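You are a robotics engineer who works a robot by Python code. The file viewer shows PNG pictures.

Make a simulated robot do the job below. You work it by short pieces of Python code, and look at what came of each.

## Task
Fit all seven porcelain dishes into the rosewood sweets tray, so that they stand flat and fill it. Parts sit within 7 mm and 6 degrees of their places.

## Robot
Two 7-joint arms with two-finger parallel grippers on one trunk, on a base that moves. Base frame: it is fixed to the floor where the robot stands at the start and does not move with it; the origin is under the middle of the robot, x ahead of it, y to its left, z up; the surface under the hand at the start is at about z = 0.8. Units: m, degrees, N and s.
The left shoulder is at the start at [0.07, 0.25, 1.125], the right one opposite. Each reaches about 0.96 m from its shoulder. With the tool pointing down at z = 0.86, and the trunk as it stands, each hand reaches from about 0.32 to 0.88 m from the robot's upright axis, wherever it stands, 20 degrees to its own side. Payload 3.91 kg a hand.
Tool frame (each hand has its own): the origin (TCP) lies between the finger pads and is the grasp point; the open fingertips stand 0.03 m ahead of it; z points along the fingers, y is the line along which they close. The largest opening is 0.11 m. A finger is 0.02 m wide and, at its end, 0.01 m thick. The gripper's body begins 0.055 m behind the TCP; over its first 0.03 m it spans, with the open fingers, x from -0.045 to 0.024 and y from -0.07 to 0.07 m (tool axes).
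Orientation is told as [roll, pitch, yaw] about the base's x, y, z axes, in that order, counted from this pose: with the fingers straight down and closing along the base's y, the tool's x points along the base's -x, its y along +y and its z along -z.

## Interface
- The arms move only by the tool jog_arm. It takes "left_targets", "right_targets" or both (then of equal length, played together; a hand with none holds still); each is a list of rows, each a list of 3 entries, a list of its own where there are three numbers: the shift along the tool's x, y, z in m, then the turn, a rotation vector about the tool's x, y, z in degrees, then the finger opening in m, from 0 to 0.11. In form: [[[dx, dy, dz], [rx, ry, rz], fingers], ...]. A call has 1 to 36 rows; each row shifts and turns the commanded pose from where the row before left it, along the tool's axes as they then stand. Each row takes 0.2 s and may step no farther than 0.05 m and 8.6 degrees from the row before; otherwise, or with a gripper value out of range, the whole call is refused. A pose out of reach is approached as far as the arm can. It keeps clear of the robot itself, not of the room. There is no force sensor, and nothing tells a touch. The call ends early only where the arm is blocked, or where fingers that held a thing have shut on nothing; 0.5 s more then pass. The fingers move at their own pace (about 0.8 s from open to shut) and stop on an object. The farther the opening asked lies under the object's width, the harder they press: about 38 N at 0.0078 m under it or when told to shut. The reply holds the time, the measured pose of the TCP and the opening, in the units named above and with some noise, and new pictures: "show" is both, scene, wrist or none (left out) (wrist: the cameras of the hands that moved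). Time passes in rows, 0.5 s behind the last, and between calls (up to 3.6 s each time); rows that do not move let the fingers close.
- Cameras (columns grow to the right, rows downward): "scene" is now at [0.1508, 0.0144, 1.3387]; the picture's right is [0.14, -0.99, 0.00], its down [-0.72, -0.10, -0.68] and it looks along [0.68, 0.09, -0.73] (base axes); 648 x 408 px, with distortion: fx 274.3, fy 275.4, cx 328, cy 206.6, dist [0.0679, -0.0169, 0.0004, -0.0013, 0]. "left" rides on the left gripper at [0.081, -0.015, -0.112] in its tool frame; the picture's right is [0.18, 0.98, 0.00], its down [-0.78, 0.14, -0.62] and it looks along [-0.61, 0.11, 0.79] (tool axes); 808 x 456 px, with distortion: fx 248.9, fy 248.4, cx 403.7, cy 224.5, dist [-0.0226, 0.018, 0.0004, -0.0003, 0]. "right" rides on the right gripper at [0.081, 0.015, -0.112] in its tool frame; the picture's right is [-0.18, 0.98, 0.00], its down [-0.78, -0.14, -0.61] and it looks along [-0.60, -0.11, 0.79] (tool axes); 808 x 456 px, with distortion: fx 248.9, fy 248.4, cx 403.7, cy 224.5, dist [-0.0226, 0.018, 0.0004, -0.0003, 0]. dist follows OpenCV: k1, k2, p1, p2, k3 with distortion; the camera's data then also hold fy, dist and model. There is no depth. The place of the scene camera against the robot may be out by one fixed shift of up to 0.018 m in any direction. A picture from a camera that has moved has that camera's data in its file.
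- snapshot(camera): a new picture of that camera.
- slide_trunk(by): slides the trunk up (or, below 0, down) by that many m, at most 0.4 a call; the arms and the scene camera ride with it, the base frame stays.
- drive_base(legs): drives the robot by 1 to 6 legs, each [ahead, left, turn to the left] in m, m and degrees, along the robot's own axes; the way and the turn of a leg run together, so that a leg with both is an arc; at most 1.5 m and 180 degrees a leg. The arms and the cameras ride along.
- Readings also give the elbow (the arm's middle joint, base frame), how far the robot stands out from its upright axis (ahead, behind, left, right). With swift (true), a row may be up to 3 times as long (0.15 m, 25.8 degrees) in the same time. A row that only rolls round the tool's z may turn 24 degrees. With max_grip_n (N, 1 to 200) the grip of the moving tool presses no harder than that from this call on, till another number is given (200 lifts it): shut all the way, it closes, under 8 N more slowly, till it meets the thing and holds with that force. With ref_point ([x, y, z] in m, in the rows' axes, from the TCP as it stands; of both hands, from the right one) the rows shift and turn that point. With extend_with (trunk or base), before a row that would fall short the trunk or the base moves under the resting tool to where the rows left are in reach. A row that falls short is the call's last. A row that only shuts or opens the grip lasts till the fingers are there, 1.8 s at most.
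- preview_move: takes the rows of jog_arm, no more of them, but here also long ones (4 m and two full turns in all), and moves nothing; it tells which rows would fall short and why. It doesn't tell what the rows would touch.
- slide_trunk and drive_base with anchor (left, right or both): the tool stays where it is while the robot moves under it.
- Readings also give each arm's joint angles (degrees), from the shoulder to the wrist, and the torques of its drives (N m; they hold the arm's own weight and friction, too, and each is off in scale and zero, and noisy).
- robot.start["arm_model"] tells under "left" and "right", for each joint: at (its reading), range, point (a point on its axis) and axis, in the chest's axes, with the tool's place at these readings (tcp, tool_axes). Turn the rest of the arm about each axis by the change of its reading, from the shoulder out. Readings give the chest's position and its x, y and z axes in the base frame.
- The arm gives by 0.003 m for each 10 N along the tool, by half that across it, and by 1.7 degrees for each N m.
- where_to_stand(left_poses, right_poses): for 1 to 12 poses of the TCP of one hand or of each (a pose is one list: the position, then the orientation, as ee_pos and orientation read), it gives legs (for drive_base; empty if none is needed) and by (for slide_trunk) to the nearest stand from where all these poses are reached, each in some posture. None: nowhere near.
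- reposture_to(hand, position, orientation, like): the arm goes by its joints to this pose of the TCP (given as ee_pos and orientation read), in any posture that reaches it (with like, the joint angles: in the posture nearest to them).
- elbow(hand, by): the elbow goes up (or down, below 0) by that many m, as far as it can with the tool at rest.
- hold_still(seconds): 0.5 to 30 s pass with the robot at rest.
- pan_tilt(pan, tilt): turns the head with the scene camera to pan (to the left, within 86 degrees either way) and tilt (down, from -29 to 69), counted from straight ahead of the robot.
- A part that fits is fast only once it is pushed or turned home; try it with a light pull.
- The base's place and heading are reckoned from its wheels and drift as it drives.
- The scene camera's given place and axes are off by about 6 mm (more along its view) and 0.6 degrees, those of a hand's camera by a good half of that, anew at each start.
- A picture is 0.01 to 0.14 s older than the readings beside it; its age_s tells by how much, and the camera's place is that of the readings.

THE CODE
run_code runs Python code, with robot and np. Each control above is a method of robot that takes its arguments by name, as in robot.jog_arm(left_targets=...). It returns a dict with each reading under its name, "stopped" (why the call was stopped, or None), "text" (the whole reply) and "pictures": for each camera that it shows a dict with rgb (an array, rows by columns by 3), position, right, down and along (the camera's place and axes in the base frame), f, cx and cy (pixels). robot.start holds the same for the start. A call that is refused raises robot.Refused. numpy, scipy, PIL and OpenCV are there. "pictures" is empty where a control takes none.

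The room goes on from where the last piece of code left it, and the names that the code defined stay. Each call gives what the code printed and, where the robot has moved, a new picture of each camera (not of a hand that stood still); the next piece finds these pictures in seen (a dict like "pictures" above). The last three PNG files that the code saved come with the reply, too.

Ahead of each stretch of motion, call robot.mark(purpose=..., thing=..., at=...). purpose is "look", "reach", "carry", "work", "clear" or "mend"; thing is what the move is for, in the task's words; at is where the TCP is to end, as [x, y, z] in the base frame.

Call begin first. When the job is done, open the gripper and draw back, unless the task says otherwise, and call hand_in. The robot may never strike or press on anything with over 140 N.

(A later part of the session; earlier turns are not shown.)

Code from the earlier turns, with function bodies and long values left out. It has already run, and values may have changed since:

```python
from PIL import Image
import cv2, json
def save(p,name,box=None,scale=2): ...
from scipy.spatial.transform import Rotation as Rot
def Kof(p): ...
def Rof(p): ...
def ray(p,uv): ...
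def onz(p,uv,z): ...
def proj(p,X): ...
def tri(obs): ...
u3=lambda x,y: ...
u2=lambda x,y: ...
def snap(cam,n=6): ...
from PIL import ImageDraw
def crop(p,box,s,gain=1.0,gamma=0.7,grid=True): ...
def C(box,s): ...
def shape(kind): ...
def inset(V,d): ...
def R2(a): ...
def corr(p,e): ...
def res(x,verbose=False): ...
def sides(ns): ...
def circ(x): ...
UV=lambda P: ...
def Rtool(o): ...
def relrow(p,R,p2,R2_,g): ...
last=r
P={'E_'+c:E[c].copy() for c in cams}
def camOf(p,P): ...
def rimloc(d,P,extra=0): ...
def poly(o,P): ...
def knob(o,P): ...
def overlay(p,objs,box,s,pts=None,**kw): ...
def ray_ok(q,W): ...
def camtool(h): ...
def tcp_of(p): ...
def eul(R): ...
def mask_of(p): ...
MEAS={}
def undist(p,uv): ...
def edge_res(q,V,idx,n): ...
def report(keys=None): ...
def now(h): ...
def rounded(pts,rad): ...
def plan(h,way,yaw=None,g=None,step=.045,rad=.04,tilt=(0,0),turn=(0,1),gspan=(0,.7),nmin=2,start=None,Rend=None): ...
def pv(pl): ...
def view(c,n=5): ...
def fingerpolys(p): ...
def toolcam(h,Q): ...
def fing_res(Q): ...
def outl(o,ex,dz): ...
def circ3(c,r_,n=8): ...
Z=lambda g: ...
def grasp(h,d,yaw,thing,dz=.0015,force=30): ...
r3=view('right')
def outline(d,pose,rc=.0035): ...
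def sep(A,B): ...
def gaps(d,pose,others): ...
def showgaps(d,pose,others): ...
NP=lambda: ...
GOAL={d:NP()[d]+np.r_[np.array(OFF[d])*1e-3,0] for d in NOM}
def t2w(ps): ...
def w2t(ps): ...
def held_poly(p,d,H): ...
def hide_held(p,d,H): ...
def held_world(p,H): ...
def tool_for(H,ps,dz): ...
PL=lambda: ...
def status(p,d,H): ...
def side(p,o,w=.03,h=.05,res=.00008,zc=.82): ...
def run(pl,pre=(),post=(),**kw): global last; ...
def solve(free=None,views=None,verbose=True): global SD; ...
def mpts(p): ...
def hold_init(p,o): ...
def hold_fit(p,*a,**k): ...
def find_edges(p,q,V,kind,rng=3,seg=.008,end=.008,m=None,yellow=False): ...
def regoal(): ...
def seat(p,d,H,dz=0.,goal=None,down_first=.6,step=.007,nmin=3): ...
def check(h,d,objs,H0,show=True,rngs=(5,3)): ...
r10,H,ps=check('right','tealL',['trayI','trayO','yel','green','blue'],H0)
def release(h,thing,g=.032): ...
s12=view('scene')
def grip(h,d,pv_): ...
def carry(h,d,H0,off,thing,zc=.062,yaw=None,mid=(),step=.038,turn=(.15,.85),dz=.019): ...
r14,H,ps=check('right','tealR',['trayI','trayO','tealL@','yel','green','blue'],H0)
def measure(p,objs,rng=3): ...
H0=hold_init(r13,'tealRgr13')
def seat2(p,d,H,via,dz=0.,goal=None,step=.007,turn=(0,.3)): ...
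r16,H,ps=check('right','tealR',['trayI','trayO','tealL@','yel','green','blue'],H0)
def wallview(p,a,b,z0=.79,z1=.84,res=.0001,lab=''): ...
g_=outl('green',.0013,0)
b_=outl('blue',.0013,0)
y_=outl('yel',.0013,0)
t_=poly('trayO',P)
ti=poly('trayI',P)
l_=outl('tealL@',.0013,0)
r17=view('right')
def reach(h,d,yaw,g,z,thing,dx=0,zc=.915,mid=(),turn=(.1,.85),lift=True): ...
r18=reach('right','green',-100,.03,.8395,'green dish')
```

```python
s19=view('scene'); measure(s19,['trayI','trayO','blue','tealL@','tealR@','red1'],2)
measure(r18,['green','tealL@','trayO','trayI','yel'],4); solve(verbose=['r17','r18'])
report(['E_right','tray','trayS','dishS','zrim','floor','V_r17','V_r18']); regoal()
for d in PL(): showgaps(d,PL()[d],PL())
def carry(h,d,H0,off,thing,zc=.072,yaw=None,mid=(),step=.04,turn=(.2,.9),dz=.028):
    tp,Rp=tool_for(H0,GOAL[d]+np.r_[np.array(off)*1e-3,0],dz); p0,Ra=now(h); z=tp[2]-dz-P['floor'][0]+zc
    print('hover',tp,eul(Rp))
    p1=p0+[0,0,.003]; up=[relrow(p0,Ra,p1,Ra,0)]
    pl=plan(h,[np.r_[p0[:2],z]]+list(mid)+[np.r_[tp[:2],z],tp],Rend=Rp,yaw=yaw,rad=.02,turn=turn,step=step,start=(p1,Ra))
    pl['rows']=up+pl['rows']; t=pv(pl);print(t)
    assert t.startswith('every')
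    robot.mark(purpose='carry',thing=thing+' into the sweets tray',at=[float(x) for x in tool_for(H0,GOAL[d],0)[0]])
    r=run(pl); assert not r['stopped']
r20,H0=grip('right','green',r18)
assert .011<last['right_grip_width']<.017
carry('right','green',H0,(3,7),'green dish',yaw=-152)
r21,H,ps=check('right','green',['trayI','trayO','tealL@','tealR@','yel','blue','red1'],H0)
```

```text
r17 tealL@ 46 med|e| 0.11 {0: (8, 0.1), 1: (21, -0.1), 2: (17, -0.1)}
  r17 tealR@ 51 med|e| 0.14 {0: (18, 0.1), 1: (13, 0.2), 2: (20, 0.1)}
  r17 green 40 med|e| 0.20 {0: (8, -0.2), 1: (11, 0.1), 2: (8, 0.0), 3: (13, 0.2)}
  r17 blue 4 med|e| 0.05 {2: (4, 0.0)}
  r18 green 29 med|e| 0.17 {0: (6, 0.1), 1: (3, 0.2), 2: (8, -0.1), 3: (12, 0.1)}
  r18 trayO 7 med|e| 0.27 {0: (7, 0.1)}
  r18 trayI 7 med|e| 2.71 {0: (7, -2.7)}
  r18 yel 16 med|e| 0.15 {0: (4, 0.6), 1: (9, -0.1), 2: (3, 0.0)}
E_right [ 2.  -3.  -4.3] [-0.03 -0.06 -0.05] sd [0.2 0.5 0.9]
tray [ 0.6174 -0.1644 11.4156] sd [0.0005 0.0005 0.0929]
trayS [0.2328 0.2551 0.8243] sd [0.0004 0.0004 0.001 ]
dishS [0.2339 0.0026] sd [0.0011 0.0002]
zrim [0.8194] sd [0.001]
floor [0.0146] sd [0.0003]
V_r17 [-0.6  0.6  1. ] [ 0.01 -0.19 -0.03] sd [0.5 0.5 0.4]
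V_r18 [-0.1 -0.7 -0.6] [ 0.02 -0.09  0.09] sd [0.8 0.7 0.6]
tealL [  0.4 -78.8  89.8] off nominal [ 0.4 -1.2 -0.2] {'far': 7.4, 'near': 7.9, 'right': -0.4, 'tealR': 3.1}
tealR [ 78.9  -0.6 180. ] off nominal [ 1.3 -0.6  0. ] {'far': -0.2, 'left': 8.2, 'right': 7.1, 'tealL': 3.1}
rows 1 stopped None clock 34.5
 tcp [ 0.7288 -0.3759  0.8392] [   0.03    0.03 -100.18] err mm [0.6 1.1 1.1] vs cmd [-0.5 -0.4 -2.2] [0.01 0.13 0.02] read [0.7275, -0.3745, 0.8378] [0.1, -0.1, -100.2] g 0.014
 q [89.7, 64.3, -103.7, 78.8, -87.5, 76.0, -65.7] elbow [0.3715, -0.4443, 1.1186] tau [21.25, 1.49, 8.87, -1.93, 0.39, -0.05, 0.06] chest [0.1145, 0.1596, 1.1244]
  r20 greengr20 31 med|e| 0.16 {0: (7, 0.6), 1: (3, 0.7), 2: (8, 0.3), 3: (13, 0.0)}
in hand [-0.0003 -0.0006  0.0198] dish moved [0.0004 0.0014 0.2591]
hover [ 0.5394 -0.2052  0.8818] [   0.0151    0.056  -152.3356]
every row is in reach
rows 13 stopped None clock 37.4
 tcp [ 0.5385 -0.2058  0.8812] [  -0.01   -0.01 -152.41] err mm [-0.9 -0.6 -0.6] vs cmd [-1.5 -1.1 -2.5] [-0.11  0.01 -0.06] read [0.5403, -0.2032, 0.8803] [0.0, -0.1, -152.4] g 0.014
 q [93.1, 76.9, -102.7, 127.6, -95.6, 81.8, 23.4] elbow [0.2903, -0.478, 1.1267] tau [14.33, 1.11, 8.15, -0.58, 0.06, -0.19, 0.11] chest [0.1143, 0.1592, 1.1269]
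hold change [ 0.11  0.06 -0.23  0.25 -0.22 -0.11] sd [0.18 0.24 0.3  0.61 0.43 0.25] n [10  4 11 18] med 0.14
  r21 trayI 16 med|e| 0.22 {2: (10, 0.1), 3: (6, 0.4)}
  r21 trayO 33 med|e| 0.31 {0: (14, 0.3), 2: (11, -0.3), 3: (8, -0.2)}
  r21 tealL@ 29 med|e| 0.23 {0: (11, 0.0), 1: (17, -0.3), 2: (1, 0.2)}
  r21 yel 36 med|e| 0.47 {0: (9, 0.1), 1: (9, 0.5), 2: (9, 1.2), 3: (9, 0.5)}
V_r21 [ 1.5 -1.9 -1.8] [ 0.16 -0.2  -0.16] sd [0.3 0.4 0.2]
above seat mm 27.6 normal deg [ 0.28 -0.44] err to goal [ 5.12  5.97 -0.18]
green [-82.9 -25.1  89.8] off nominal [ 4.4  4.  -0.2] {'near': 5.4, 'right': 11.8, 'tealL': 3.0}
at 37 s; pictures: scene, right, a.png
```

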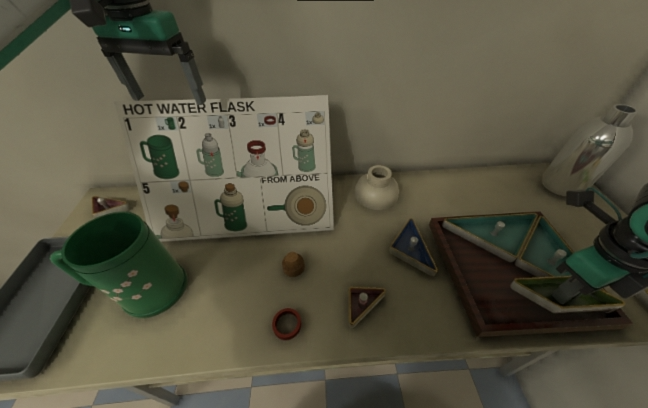

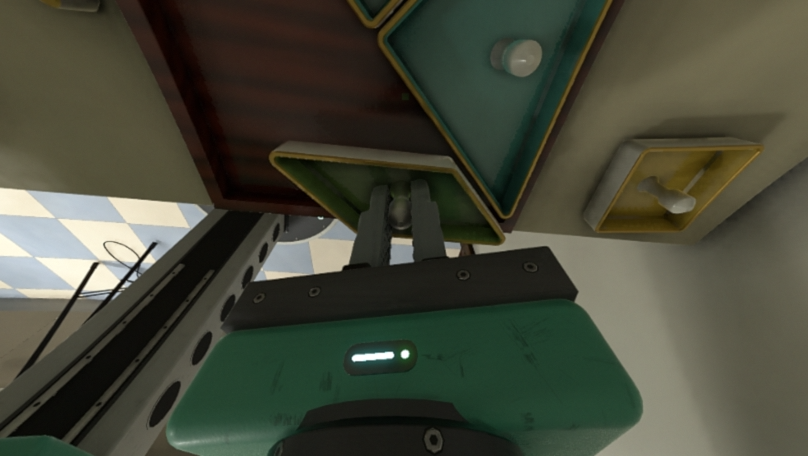

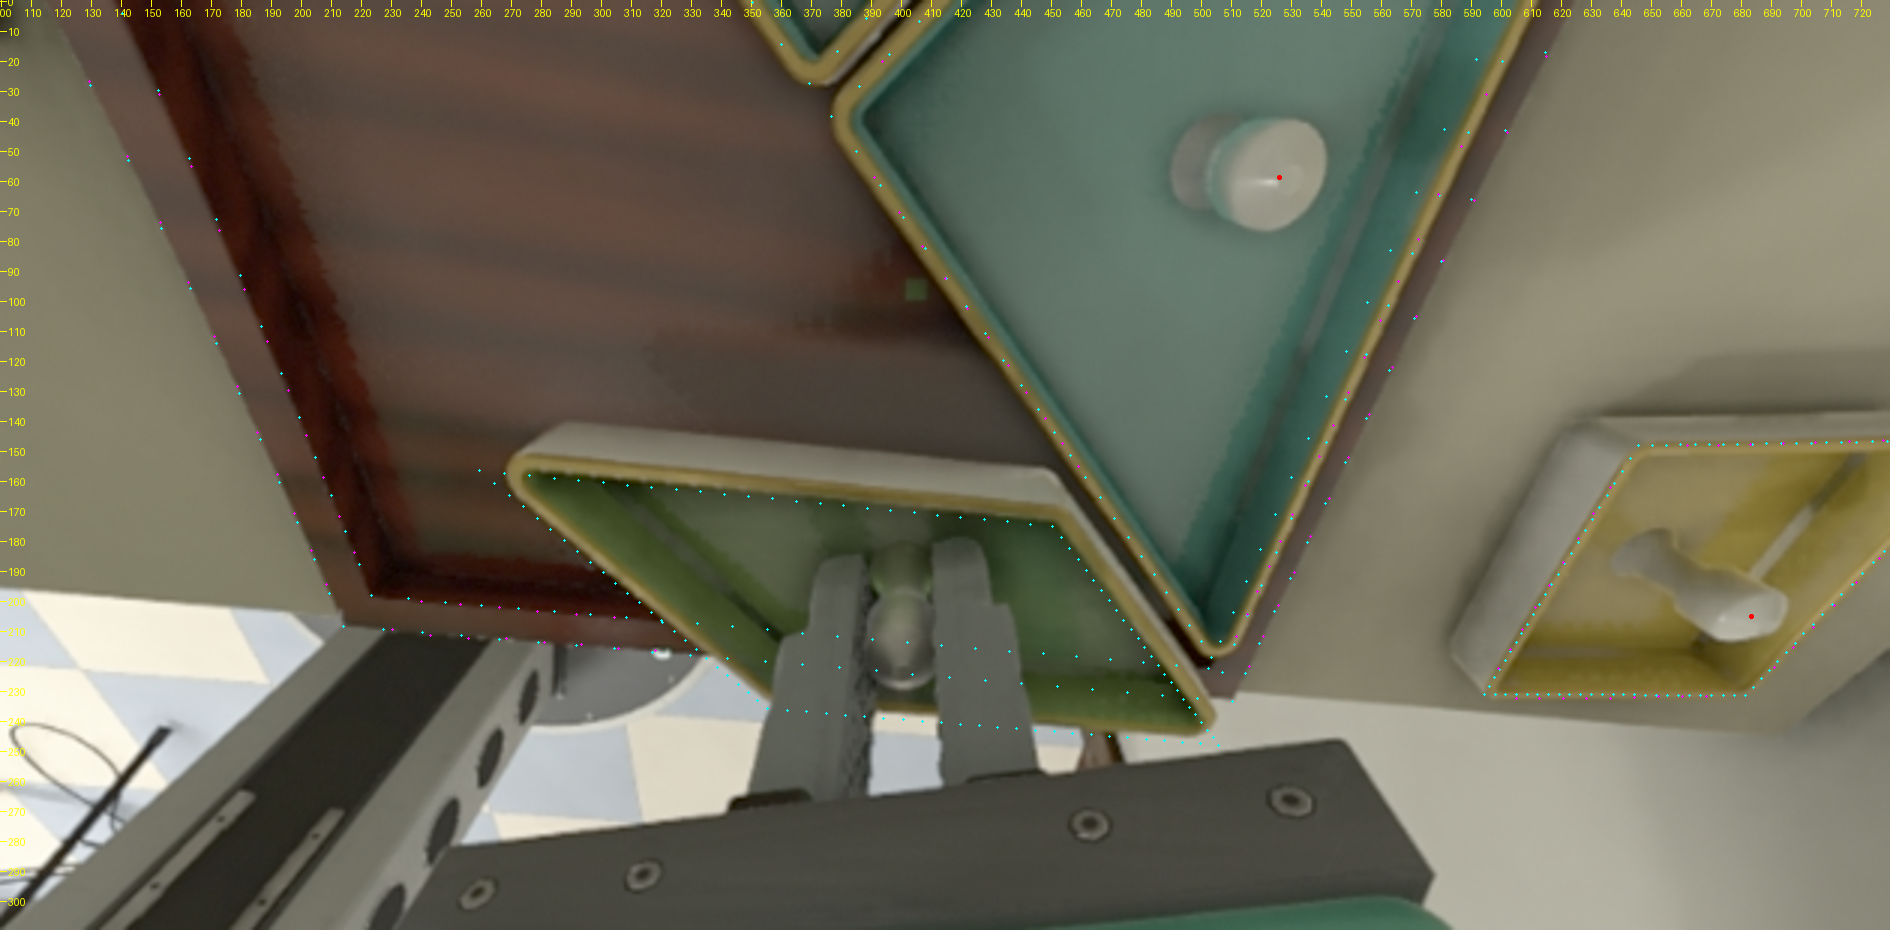

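```python
MEAS.pop(('r18','trayI'),None)
solve(verbose=['r21'])
report(['E_right','tray','trayS','dishS','zrim','floor','V_r20','V_r21']); regoal()
for d in PL(): showgaps(d,PL()[d],PL())
H0=hold_init(r20,'greengr20');H=hold_fit(r21,'green',H0);ps=status(r21,'green',H); showgaps('green',GOAL['green'],PL())
def hp2(p,d,H):
    c,Rd=held_world(p,H); V=rimloc(d,P); return np.c_[V,np.zeros(len(V))]@Rd.T+c
def check(h,d,objs,H0,show=True,rngs=(5,3)):
    p=view(h); H=hold_fit(p,d,H0); hide_held(p,d,H)
    for rng in rngs:
        measure(p,objs,rng); solve(free=['V_'+p['id']],views=[p['id']],verbose=rng==rngs[-1])
    report(['V_'+p['id']]); ps=status(p,d,H)
    if show: overlay(p,objs+[hp2(p,d,H)],(100,0,730,310),3,pts=mpts(p),gamma=.6).save('a.png')
    return p,H,ps
assert min(gaps('green',ps,PL()).values())>.002
seat2(r21,'green',H,[(2.5,5,22),(2.2,4,9),(0,0,2)],dz=-.0003,step=.008)
r22,H,ps=check('right','green',['trayI','trayO','tealL@','tealR@','yel'],H0)
```

```text
r21 trayI 16 med|e| 0.13 {2: (10, 0.1), 3: (6, 0.3)}
  r21 trayO 33 med|e| 0.17 {0: (14, 0.0), 2: (11, -0.2), 3: (8, -0.2)}
  r21 tealL@ 29 med|e| 0.14 {0: (11, -0.1), 1: (17, -0.1), 2: (1, -0.3)}
  r21 yel 36 med|e| 0.47 {0: (9, 0.1), 1: (9, 0.7), 2: (9, 1.1), 3: (9, 0.3)}
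E_right [ 2.1 -3.  -4.8] [-0.02 -0.11 -0.06] sd [0.2 0.5 0.8]
tray [ 0.6168 -0.1644 11.404 ] sd [0.0005 0.0004 0.0911]
trayS [0.233  0.255  0.8247] sd [0.0004 0.0004 0.001 ]
dishS [0.2335 0.0026] sd [0.001  0.0002]
zrim [0.8198] sd [0.001]
floor [0.0146] sd [0.0003]
V_r20 [ 0.  -0.4  0.5] [0.02 0.   0.  ] sd [1.2 1.  0.9]
V_r21 [ 0.9 -1.4 -1.2] [ 0.1  -0.14 -0.13] sd [0.6 0.6 0.5]
tealL [  0.4 -78.5  89.8] off nominal [ 0.4 -0.8 -0.2] {'far': 7.5, 'near': 8.0, 'right': -0.0, 'tealR': 3.1}
tealR [ 78.9  -0.3 180. ] off nominal [ 1.3 -0.3  0. ] {'far': -0.1, 'left': 8.0, 'right': 7.5, 'tealL': 3.1}
hold change [ 0.02 -0.    0.05 -0.07 -0.27 -0.13] sd [0.18 0.23 0.29 0.59 0.42 0.25] n [10  4 11 18] med 0.09
above seat mm 28.0 normal deg [ 0.02 -0.49] err to goal [ 5.4   6.15 -0.3 ]
green [-82.7 -25.   89.7] off nominal [ 4.7  4.1 -0.3] {'near': 5.5, 'tealL': 2.7}
green [-88.1 -31.1  90. ] off nominal [-0.7 -2.   0. ] {'near': 0.5, 'right': 5.8, 'tealL': 1.9}
move [ -4.1  -7.1 -28.3] 0.3
rows 7 stopped None clock 39.2
 tcp [ 0.5348 -0.2119  0.8529] [  -0.01   -0.07 -152.44] err mm [ 0.4  1.  -0. ] vs cmd [-1.1 -0.1 -2.6] [-0.12 -0.04 -0.38] read [0.5341, -0.2118, 0.8543] [0.0, 0.0, -152.4] g 0.014
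 q [89.9, 77.5, -104.2, 127.1, -98.9, 78.6, 22.7] elbow [0.2828, -0.4782, 1.12] tau [14.07, 0.5, 8.15, 0.59, 0.03, -0.12, 0.09] chest [0.1141, 0.1593, 1.1269]
hold change [-0.05 -0.1   0.06 -0.21 -0.36 -0.33] sd [0.21 0.24 0.32 0.58 0.44 0.31] n [10  5 11  9] med 0.09
  r22 trayI 18 med|e| 0.12 {2: (9, 0.1), 3: (9, 0.1)}
  r22 trayO 25 med|e| 0.16 {0: (5, -0.0), 2: (10, -0.1), 3: (10, -0.3)}
  r22 tealL@ 24 med|e| 0.07 {0: (8, -0.0), 1: (16, -0.0)}
  r22 yel 32 med|e| 0.52 {0: (7, 0.2), 1: (9, 0.8), 2: (9, 0.6), 3: (7, 0.4)}
V_r22 [ 1.6 -0.7 -1. ] [ 0.12 -0.11 -0.12] sd [0.2 0.3 0.2]
above seat mm -0.1 normal deg [-0.07 -0.57] err to goal [-0.06  0.16 -0.51]
green [-88.1 -31.   89.5] off nominal [-0.8 -1.8 -0.5] {'near': -0.2, 'right': 6.2, 'tealL': 2.3}
at 39 s; pictures: scene, right, a.png
```

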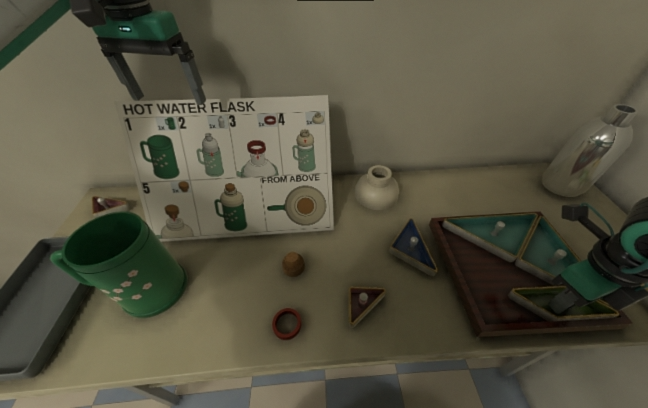

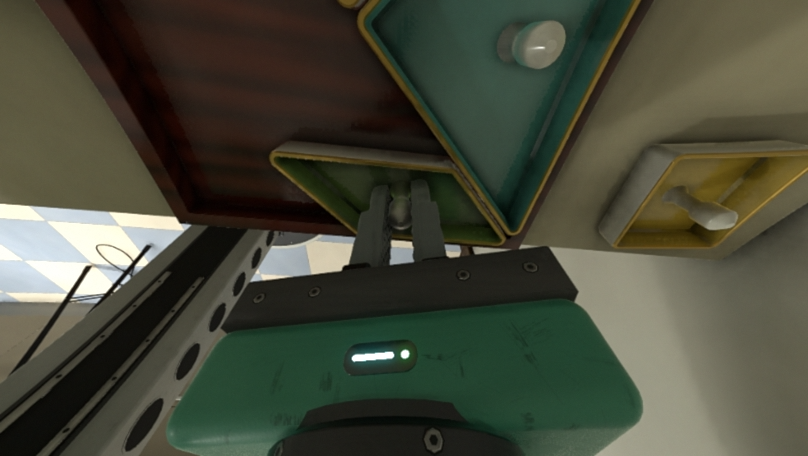

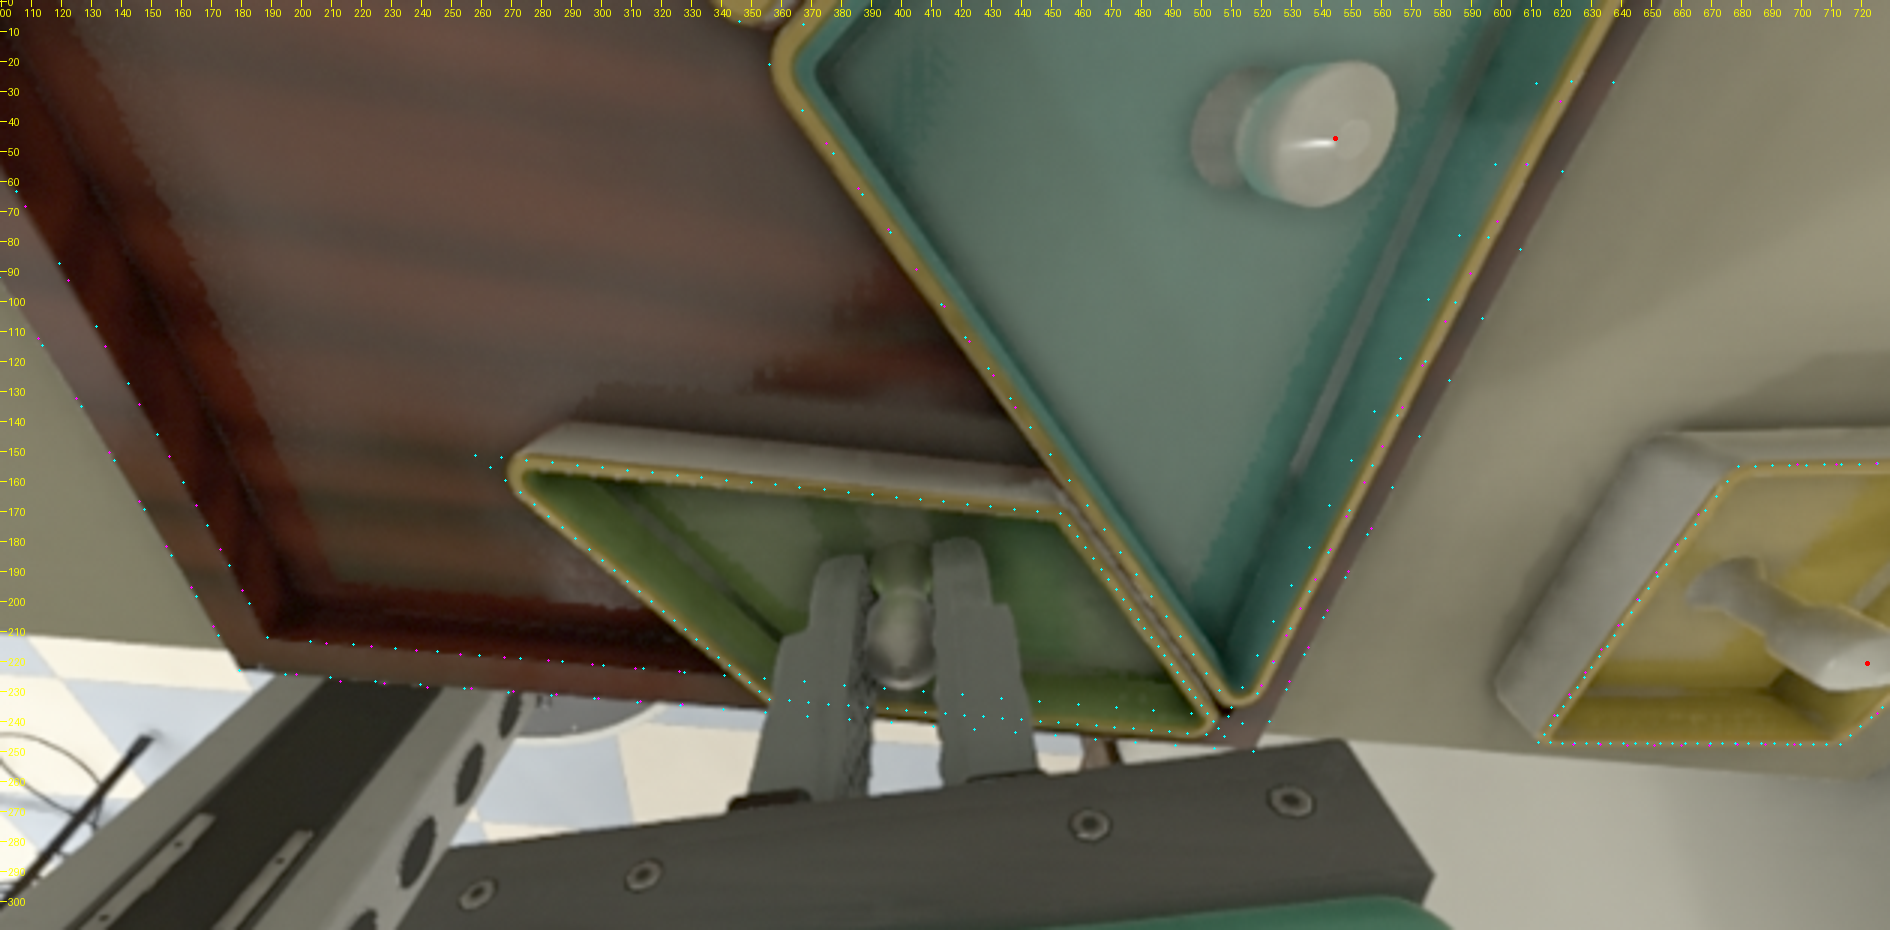

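```python
P['green@']=t2w(ps)
release('right','green dish',.027)
r23=view('right'); P['V_r23']=P['V_r22'].copy(); measure(r23,['trayI','trayO','tealL@','green@','yel'],3)
r24=reach('right','red1',P['red1'][2]-180,.0235,.877,'small red dish (near)',dx=-.002,zc=.91)
s25=view('scene'); measure(s25,['trayI','trayO','tealL@','tealR@','green@'],2)
measure(r24,['red1','blue','trayO','trayI'],4); solve(verbose=['r23','r24','s25'])
report(['E_right','tray','trayS','dishS','zrim','floor','red1','V_r23','V_r24']); regoal()
for d in PL(): showgaps(d,PL()[d],PL())
print('dish in tool',hold_init(r24,'red1'))
overlay(r24,['red1','blue','trayO'],(100,0,730,310),3,gamma=.6).save('a.png')
```

```text
rows 1 stopped None clock 39.7
 tcp [ 0.5357 -0.2127  0.8533] [   0.04   -0.09 -152.06] err mm [ 1.  -0.8  0.4] vs cmd [-0.1 -0.9 -2.2] [-0.07 -0.07 -0.  ] read [0.5338, -0.2115, 0.8544] [0.1, 0.0, -152.2] g 0.0271
 q [89.8, 77.5, -104.1, 127.1, -99.0, 78.6, 22.5] elbow [0.2828, -0.4782, 1.12] tau [13.55, 1.37, 7.93, -0.22, 0.19, -0.12, 0.16] chest [0.1141, 0.1594, 1.1269]
every row is in reach
rows 13 stopped None clock 43.3
 tcp [0.495  0.1367 0.8762] [   0.08    0.   -130.4 ] err mm [-0.3  0.4 -0.8] vs cmd [-0.4 -0.6 -2.7] [-0.02  0.02 -0.07] read [0.4944, 0.1378, 0.878] [0.2, 0.1, -130.6] g 0.0241
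 q [91.4, 22.0, -100.9, 125.6, -95.3, 80.9, 54.4] elbow [0.5563, -0.2252, 1.1307] tau [22.18, 1.76, 7.56, -0.19, -0.03, -0.14, 0.08] chest [0.1145, 0.1613, 1.1248]
  r23 trayI 18 med|e| 0.12 {2: (9, 0.1), 3: (9, 0.1)}
  r23 trayO 24 med|e| 0.12 {0: (5, 0.0), 2: (10, -0.1), 3: (9, -0.2)}
  r23 tealL@ 16 med|e| 0.05 {1: (16, 0.0)}
  r23 green@ 22 med|e| 0.18 {0: (6, 0.0), 1: (3, -0.2), 2: (5, -0.1), 3: (8, -0.2)}
  r23 yel 34 med|e| 0.41 {0: (8, 0.3), 1: (9, 0.8), 2: (9, 0.4), 3: (8, 0.2)}
  s25 trayI 15 med|e| 0.10 {2: (11, 0.0), 3: (4, -0.1)}
  s25 trayO 23 med|e| 0.12 {2: (12, 0.1), 3: (11, 0.0)}
  s25 tealL@ 41 med|e| 0.32 {0: (13, 0.0), 1: (22, 0.2), 2: (6, -0.3)}
  s25 tealR@ 16 med|e| 0.20 {0: (6, -0.1), 2: (10, 0.2)}
  s25 green@ 31 med|e| 0.11 {0: (6, -0.4), 1: (10, 0.0), 2: (5, -0.2), 3: (10, 0.1)}
  r24 red1 12 med|e| 0.27 {0: (3, -0.8), 1: (2, -0.3), 2: (7, -0.2)}
  r24 blue 27 med|e| 0.08 {0: (4, -0.3), 1: (15, -0.1), 2: (8, 0.0)}
  r24 trayO 13 med|e| 0.08 {2: (13, 0.1)}
  r24 trayI 12 med|e| 0.27 {2: (12, -0.3)}
E_right [ 2.3 -3.  -5.2] [ 0.02 -0.15 -0.06] sd [0.2 0.5 0.8]
tray [ 0.6164 -0.1641 11.4099] sd [0.0004 0.0004 0.0856]
trayS [0.2329 0.2549 0.8249] sd [0.0003 0.0004 0.0009]
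dishS [0.2341 0.0026] sd [0.001  0.0002]
zrim [0.82] sd [0.0009]
floor [0.0145] sd [0.0002]
red1 [ 0.4962  0.138  49.6558] sd [0.0005 0.0005 0.2584]
V_r23 [0.1 0.  0.1] [ 0.06 -0.17 -0.04] sd [0.5 0.5 0.4]
V_r24 [ 0.9 -0.3 -0.6] [0.05 0.   0.09] sd [0.6 0.6 0.7]
tealL [  0.5 -78.5  89.8] off nominal [ 0.5 -0.9 -0.2] {'far': 7.3, 'near': 8.0, 'right': -0.1, 'tealR': 3.1, 'green': 2.5}
tealR [ 79.1  -0.3 180. ] off nominal [ 1.5 -0.3 -0. ] {'far': -0.3, 'left': 7.9, 'right': 7.3, 'tealL': 3.1}
green [-88.  -30.3  90. ] off nominal [-0.7 -1.2 -0. ] {'near': 0.5, 'right': 6.6, 'tealL': 2.5}
dish in tool (array([ 0.0012, -0.0011,  0.0563]), array([[ 1.    , -0.0022,  0.0007],
       [-0.0022, -1.    ,  0.0026],
       [ 0.0007, -0.0026, -1.    ]]))
at 43 s; pictures: scene, right, a.png
```

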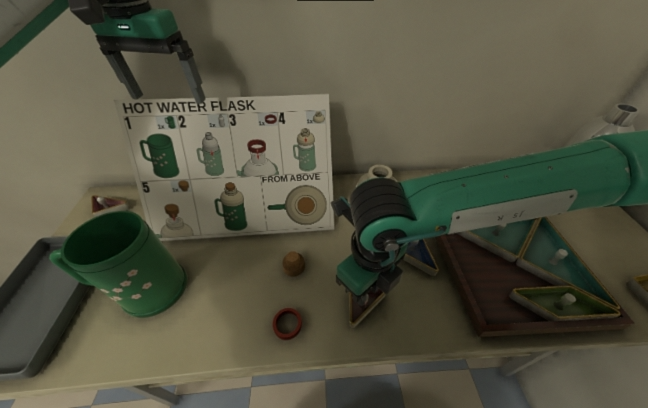

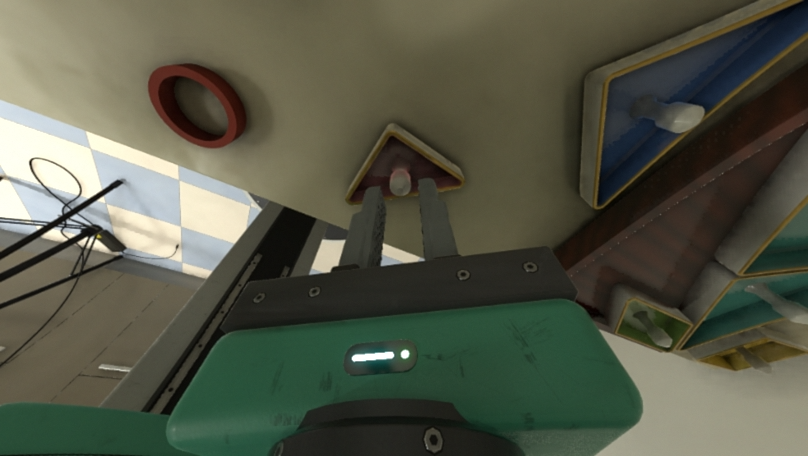

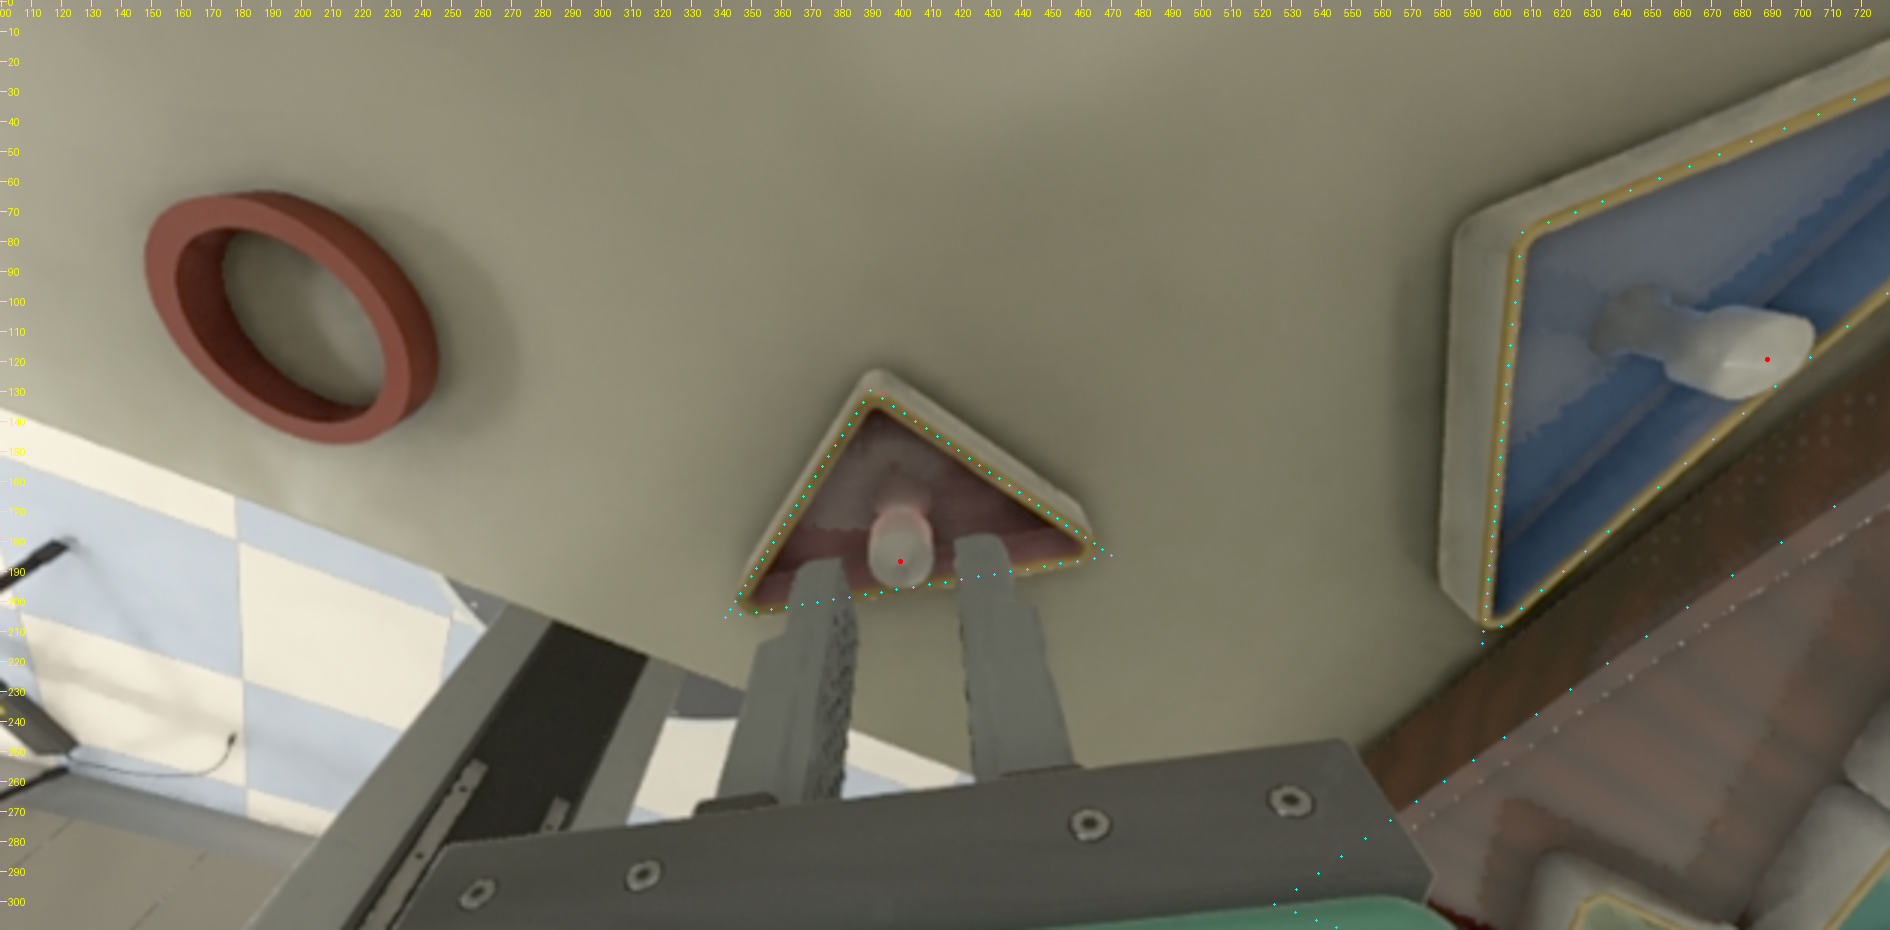

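```python
def descend(h,d,p,want):
    t,R=now(h); c,_=hold_init(p,d); D=R@(c-want); print('down',D)
    r=run(plan(h,[t+D*[1,1,.25],t+D],Rend=R,step=.015,rad=.004,nmin=3)); assert not r['stopped']
    q=view(h); P['V_'+q['id']]=P['V_'+p['id']].copy(); return q
r26=descend('right','red1',r24,[.0015,-.0003,.0205])
measure(r26,['red1','blue','trayO'],4); solve(free=['V_r26'],views=['r26']); c=hold_init(r26,'red1')[0]; print(c)
assert abs(c[2]-.0205)<.003 and abs(c[1])<.0025
r27,H0=grip('right','red1',r26)
assert .011<last['right_grip_width']<.017
carry('right','red1',H0,(3,8),'small red dish (near)',yaw=-168,zc=.068)
r28,H,ps=check('right','red1',['trayI','trayO','tealL@','tealR@','green@','yel','blue'],H0)
```

```text
down [-0.0008  0.0002 -0.0358]
rows 4 stopped None clock 44.4
 tcp [0.4949 0.1369 0.8403] [   0.09   -0.11 -130.61] err mm [ 0.6 -0.1 -0. ] vs cmd [ 0.3 -0.6 -2.8] [-0.01 -0.1  -0.28] read [0.4925, 0.1374, 0.8409] [0.2, 0.0, -130.6] g 0.0241
 q [88.0, 21.6, -103.9, 124.5, -100.1, 79.2, 54.6] elbow [0.5547, -0.2214, 1.1072] tau [22.52, 1.85, 8.04, 0.8, 0.01, -0.17, 0.07] chest [0.1145, 0.1612, 1.1248]
  r26 red1 4 med|e| 0.43 {1: (2, 1.0), 2: (2, 0.1)}
  r26 blue 16 med|e| 0.06 {0: (2, 0.2), 1: (9, -0.0), 2: (5, 0.0)}
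  r26 trayO 10 med|e| 0.13 {2: (10, -0.1)}
[ 0.0014 -0.0005  0.0207]
rows 1 stopped None clock 45.0
 tcp [0.4943 0.1358 0.8424] [   0.07   -0.13 -130.52] err mm [-0.6 -1.1  2. ] vs cmd [-0.3 -1.7 -0.7] [-0.03 -0.12 -0.18] read [0.4938, 0.1386, 0.8413] [0.2, 0.0, -130.6] g 0.014
 q [88.1, 21.5, -103.8, 124.4, -100.0, 79.2, 54.6] elbow [0.5547, -0.2214, 1.1072] tau [22.55, 0.86, 8.16, 0.95, 0.07, -0.14, 0.11] chest [0.1145, 0.1612, 1.1248]
  r27 red1gr27 6 med|e| 0.09 {0: (1, 0.1), 1: (1, 0.7), 2: (4, 0.0)}
in hand [ 0.0005 -0.      0.0227] dish moved [-0.0008 -0.0021  0.1592]
hover [ 0.5787 -0.1658  0.8853] [   0.0994   -0.1368 -168.8974]
every row is in reach
rows 14 stopped None clock 48.3
 tcp [ 0.5775 -0.1662  0.8823] [   0.11   -0.37 -168.81] err mm [-1.2 -0.3 -3. ] vs cmd [-2.4 -2.2 -3.5] [ 0.06 -0.35 -0.1 ] read [0.5781, -0.1654, 0.8818] [0.1, -0.2, -168.9] g 0.014
 q [92.3, 67.5, -102.1, 122.4, -94.6, 81.3, 44.0] elbow [0.3479, -0.4531, 1.1325] tau [17.4, 0.7, 8.45, -0.33, -0.01, -0.21, 0.15] chest [0.1146, 0.1592, 1.13]
hold change [-0.04 -0.07 -0.09 -0.22  0.05  0.04] sd [0.24 0.21 0.37 0.93 0.91 0.49] n [4 2 8] med 0.21
  r28 trayI 19 med|e| 0.07 {2: (18, 0.0), 3: (1, -0.7)}
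  r28 trayO 23 med|e| 0.23 {0: (7, 0.1), 2: (16, -0.2)}
  r28 tealL@ 49 med|e| 0.17 {0: (20, -0.3), 1: (20, -0.1), 2: (9, -0.2)}
  r28 tealR@ 20 med|e| 0.17 {0: (8, 0.2), 2: (12, 0.2)}
  r28 green@ 9 med|e| 0.16 {0: (1, -0.2), 2: (8, -0.2)}
  r28 yel 27 med|e| 0.43 {0: (6, 1.1), 1: (9, -0.0), 2: (9, 0.4), 3: (3, 1.5)}
  r28 blue 23 med|e| 0.46 {0: (13, -0.6), 1: (10, -0.3)}
V_r28 [ 0.6 -2.2 -2. ] [ 0.06 -0.04 -0.07] sd [0.2 0.3 0.1]
above seat mm 25.2 normal deg [0.18 0.2 ] err to goal [4.57 6.97 0.16]
red1 [-35.3   4.8   0.2] off nominal [3.6 4.8 0.2] {'tealL': 4.0, 'tealR': 5.2, 'green': 6.5}
at 48 s; pictures: scene, right, a.png
```

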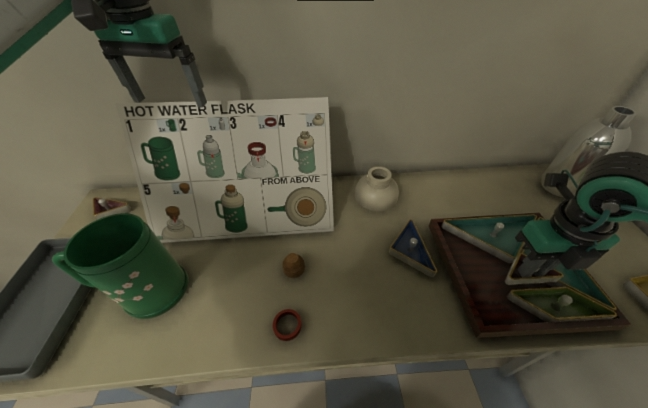

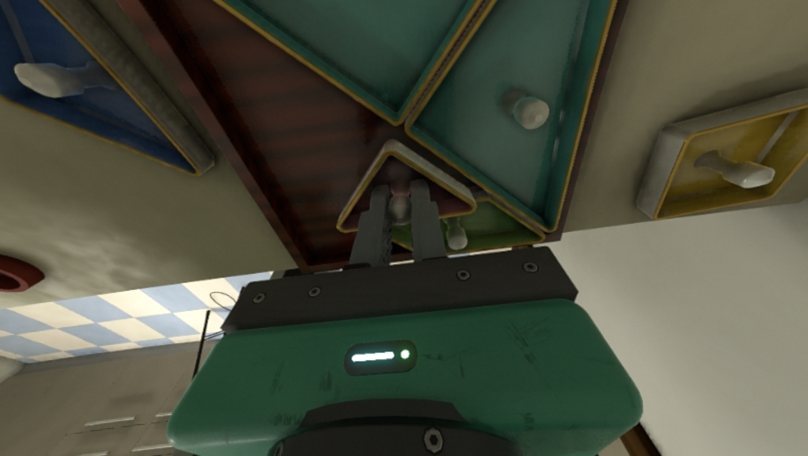

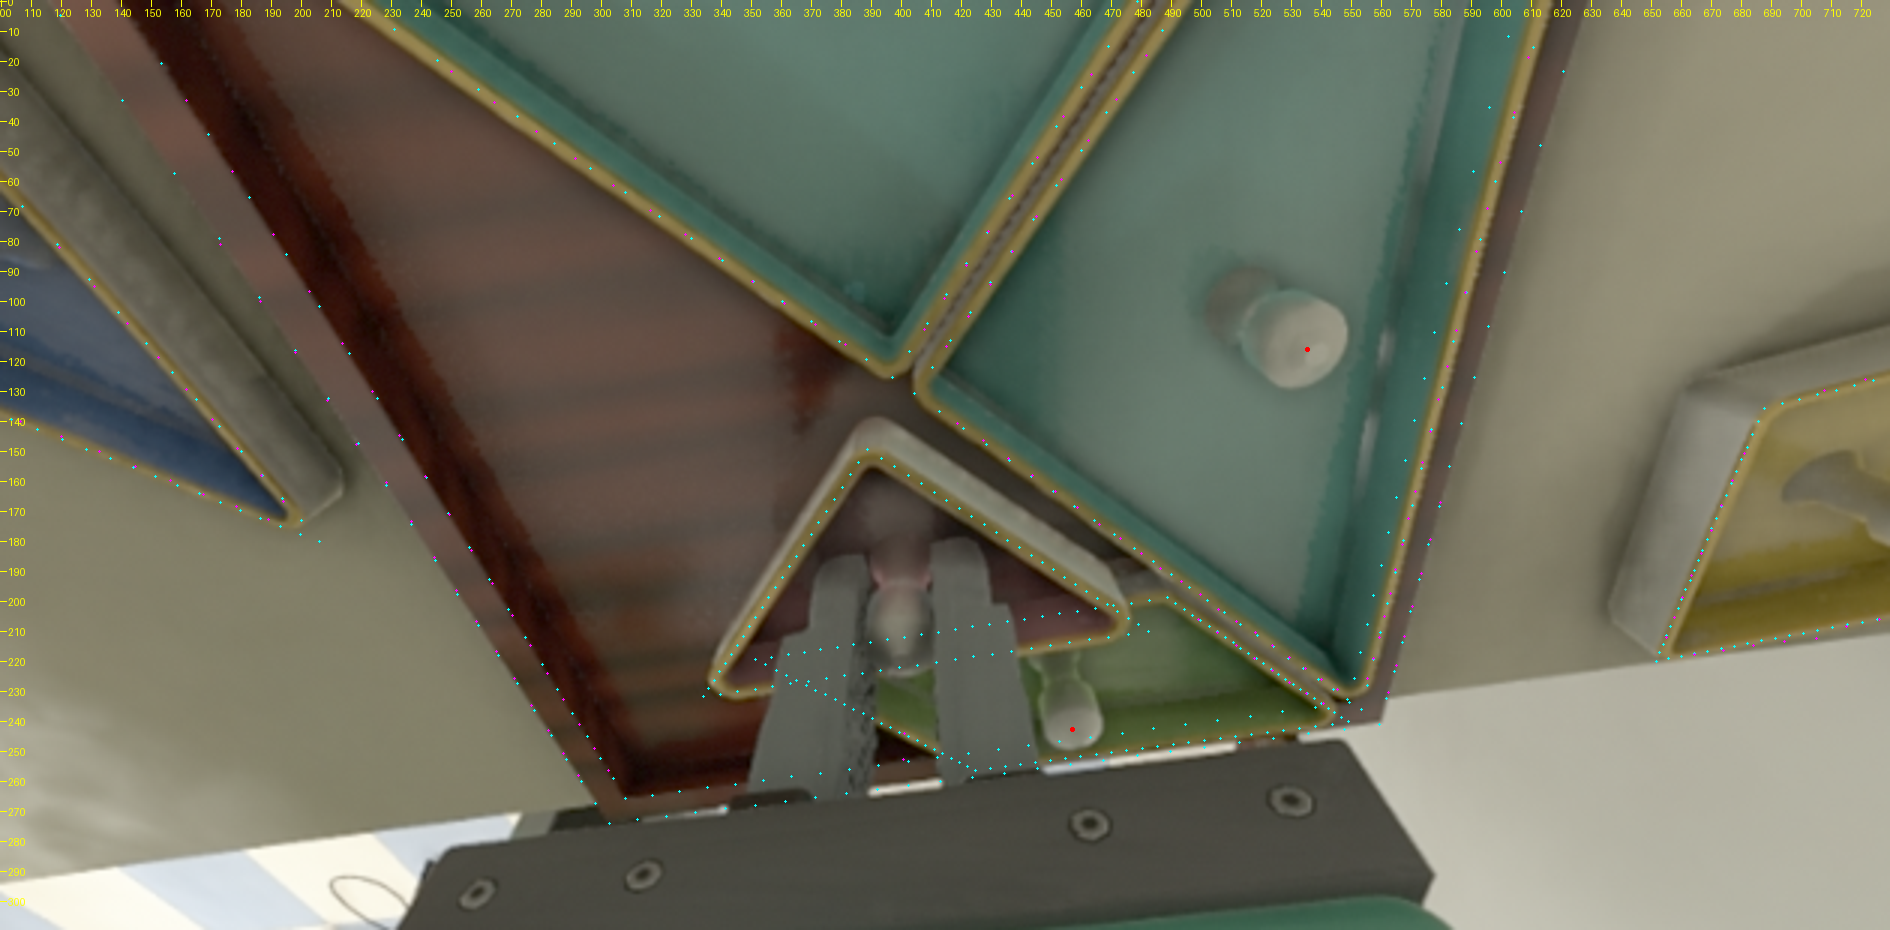

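```python
solve(verbose=False); regoal()
H0=hold_init(r27,'red1gr27');H=hold_fit(r28,'red1',H0);ps=status(r28,'red1',H); showgaps('red1',GOAL['red1'],PL())
assert min(gaps('red1',ps,PL()).values())>.002
seat2(r28,'red1',H,[(2,4.5,18),(0,0,3)],dz=-.0003,step=.008)
r29,H,ps=check('right','red1',['trayI','trayO','tealL@','tealR@','green@','yel','blue'],H0)
```

```text
hold change [-0.01 -0.09 -0.08 -0.16 -0.01 -0.  ] sd [0.25 0.22 0.37 0.86 0.9  0.51] n [4 2 8] med 0.21
above seat mm 25.8 normal deg [0.16 0.17] err to goal [4.62 6.88 0.09]
red1 [-35.2   4.7   0.1] off nominal [3.6 4.7 0.1] {'tealL': 3.9, 'tealR': 4.9, 'green': 6.6}
red1 [-39.8  -2.2   0. ] off nominal [-1.  -2.2  0. ] {'tealL': 2.3, 'tealR': 8.5, 'green': 2.1}
move [ -3.2  -7.7 -26.1] -0.09
rows 6 stopped None clock 50.5
 tcp [ 0.5758 -0.1728  0.8555] [   0.02   -0.31 -168.79] err mm [ 1.5  1.  -0.6] vs cmd [-1.2 -1.3 -4.1] [-0.04 -0.29  0.01] read [0.5742, -0.1705, 0.8574] [0.1, -0.2, -168.9] g 0.014
 q [89.5, 68.1, -103.2, 122.0, -97.5, 78.8, 43.4] elbow [0.3477, -0.4541, 1.1252] tau [17.02, 1.26, 8.36, -0.12, 0.03, -0.1, 0.17] chest [0.1147, 0.1593, 1.13]
hold change [-0.28 -0.25 -0.12  0.19  0.04 -0.12] sd [0.21 0.18 0.37 0.85 0.83 0.37] n [5 2 8] med 0.13
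  r29 trayI 15 med|e| 0.12 {2: (15, -0.0)}
  r29 trayO 28 med|e| 0.29 {0: (12, 0.2), 2: (16, 0.2)}
  r29 tealL@ 31 med|e| 0.09 {0: (6, -0.3), 1: (17, -0.0), 2: (8, -0.1)}
  r29 tealR@ 18 med|e| 0.08 {0: (7, 0.1), 2: (11, 0.0)}
  r29 green@ 4 med|e| 0.29 {2: (4, -0.3)}
  r29 yel 21 med|e| 0.29 {0: (3, 1.1), 1: (9, 0.1), 2: (9, 0.2)}
  r29 blue 15 med|e| 0.29 {0: (9, -0.5), 1: (6, -0.2)}
V_r29 [-0.1 -0.3 -1.2] [-0.07  0.05 -0.  ] sd [0.2 0.2 0.1]
above seat mm -0.1 normal deg [ 0.34 -0.16] err to goal [-0.15  1.67 -0.02]
red1 [-40.   -0.5  -0. ] off nominal [-1.1 -0.5 -0. ] {'tealL': 3.6, 'tealR': 8.5, 'green': 2.0}
at 51 s; pictures: scene, right, a.png
```

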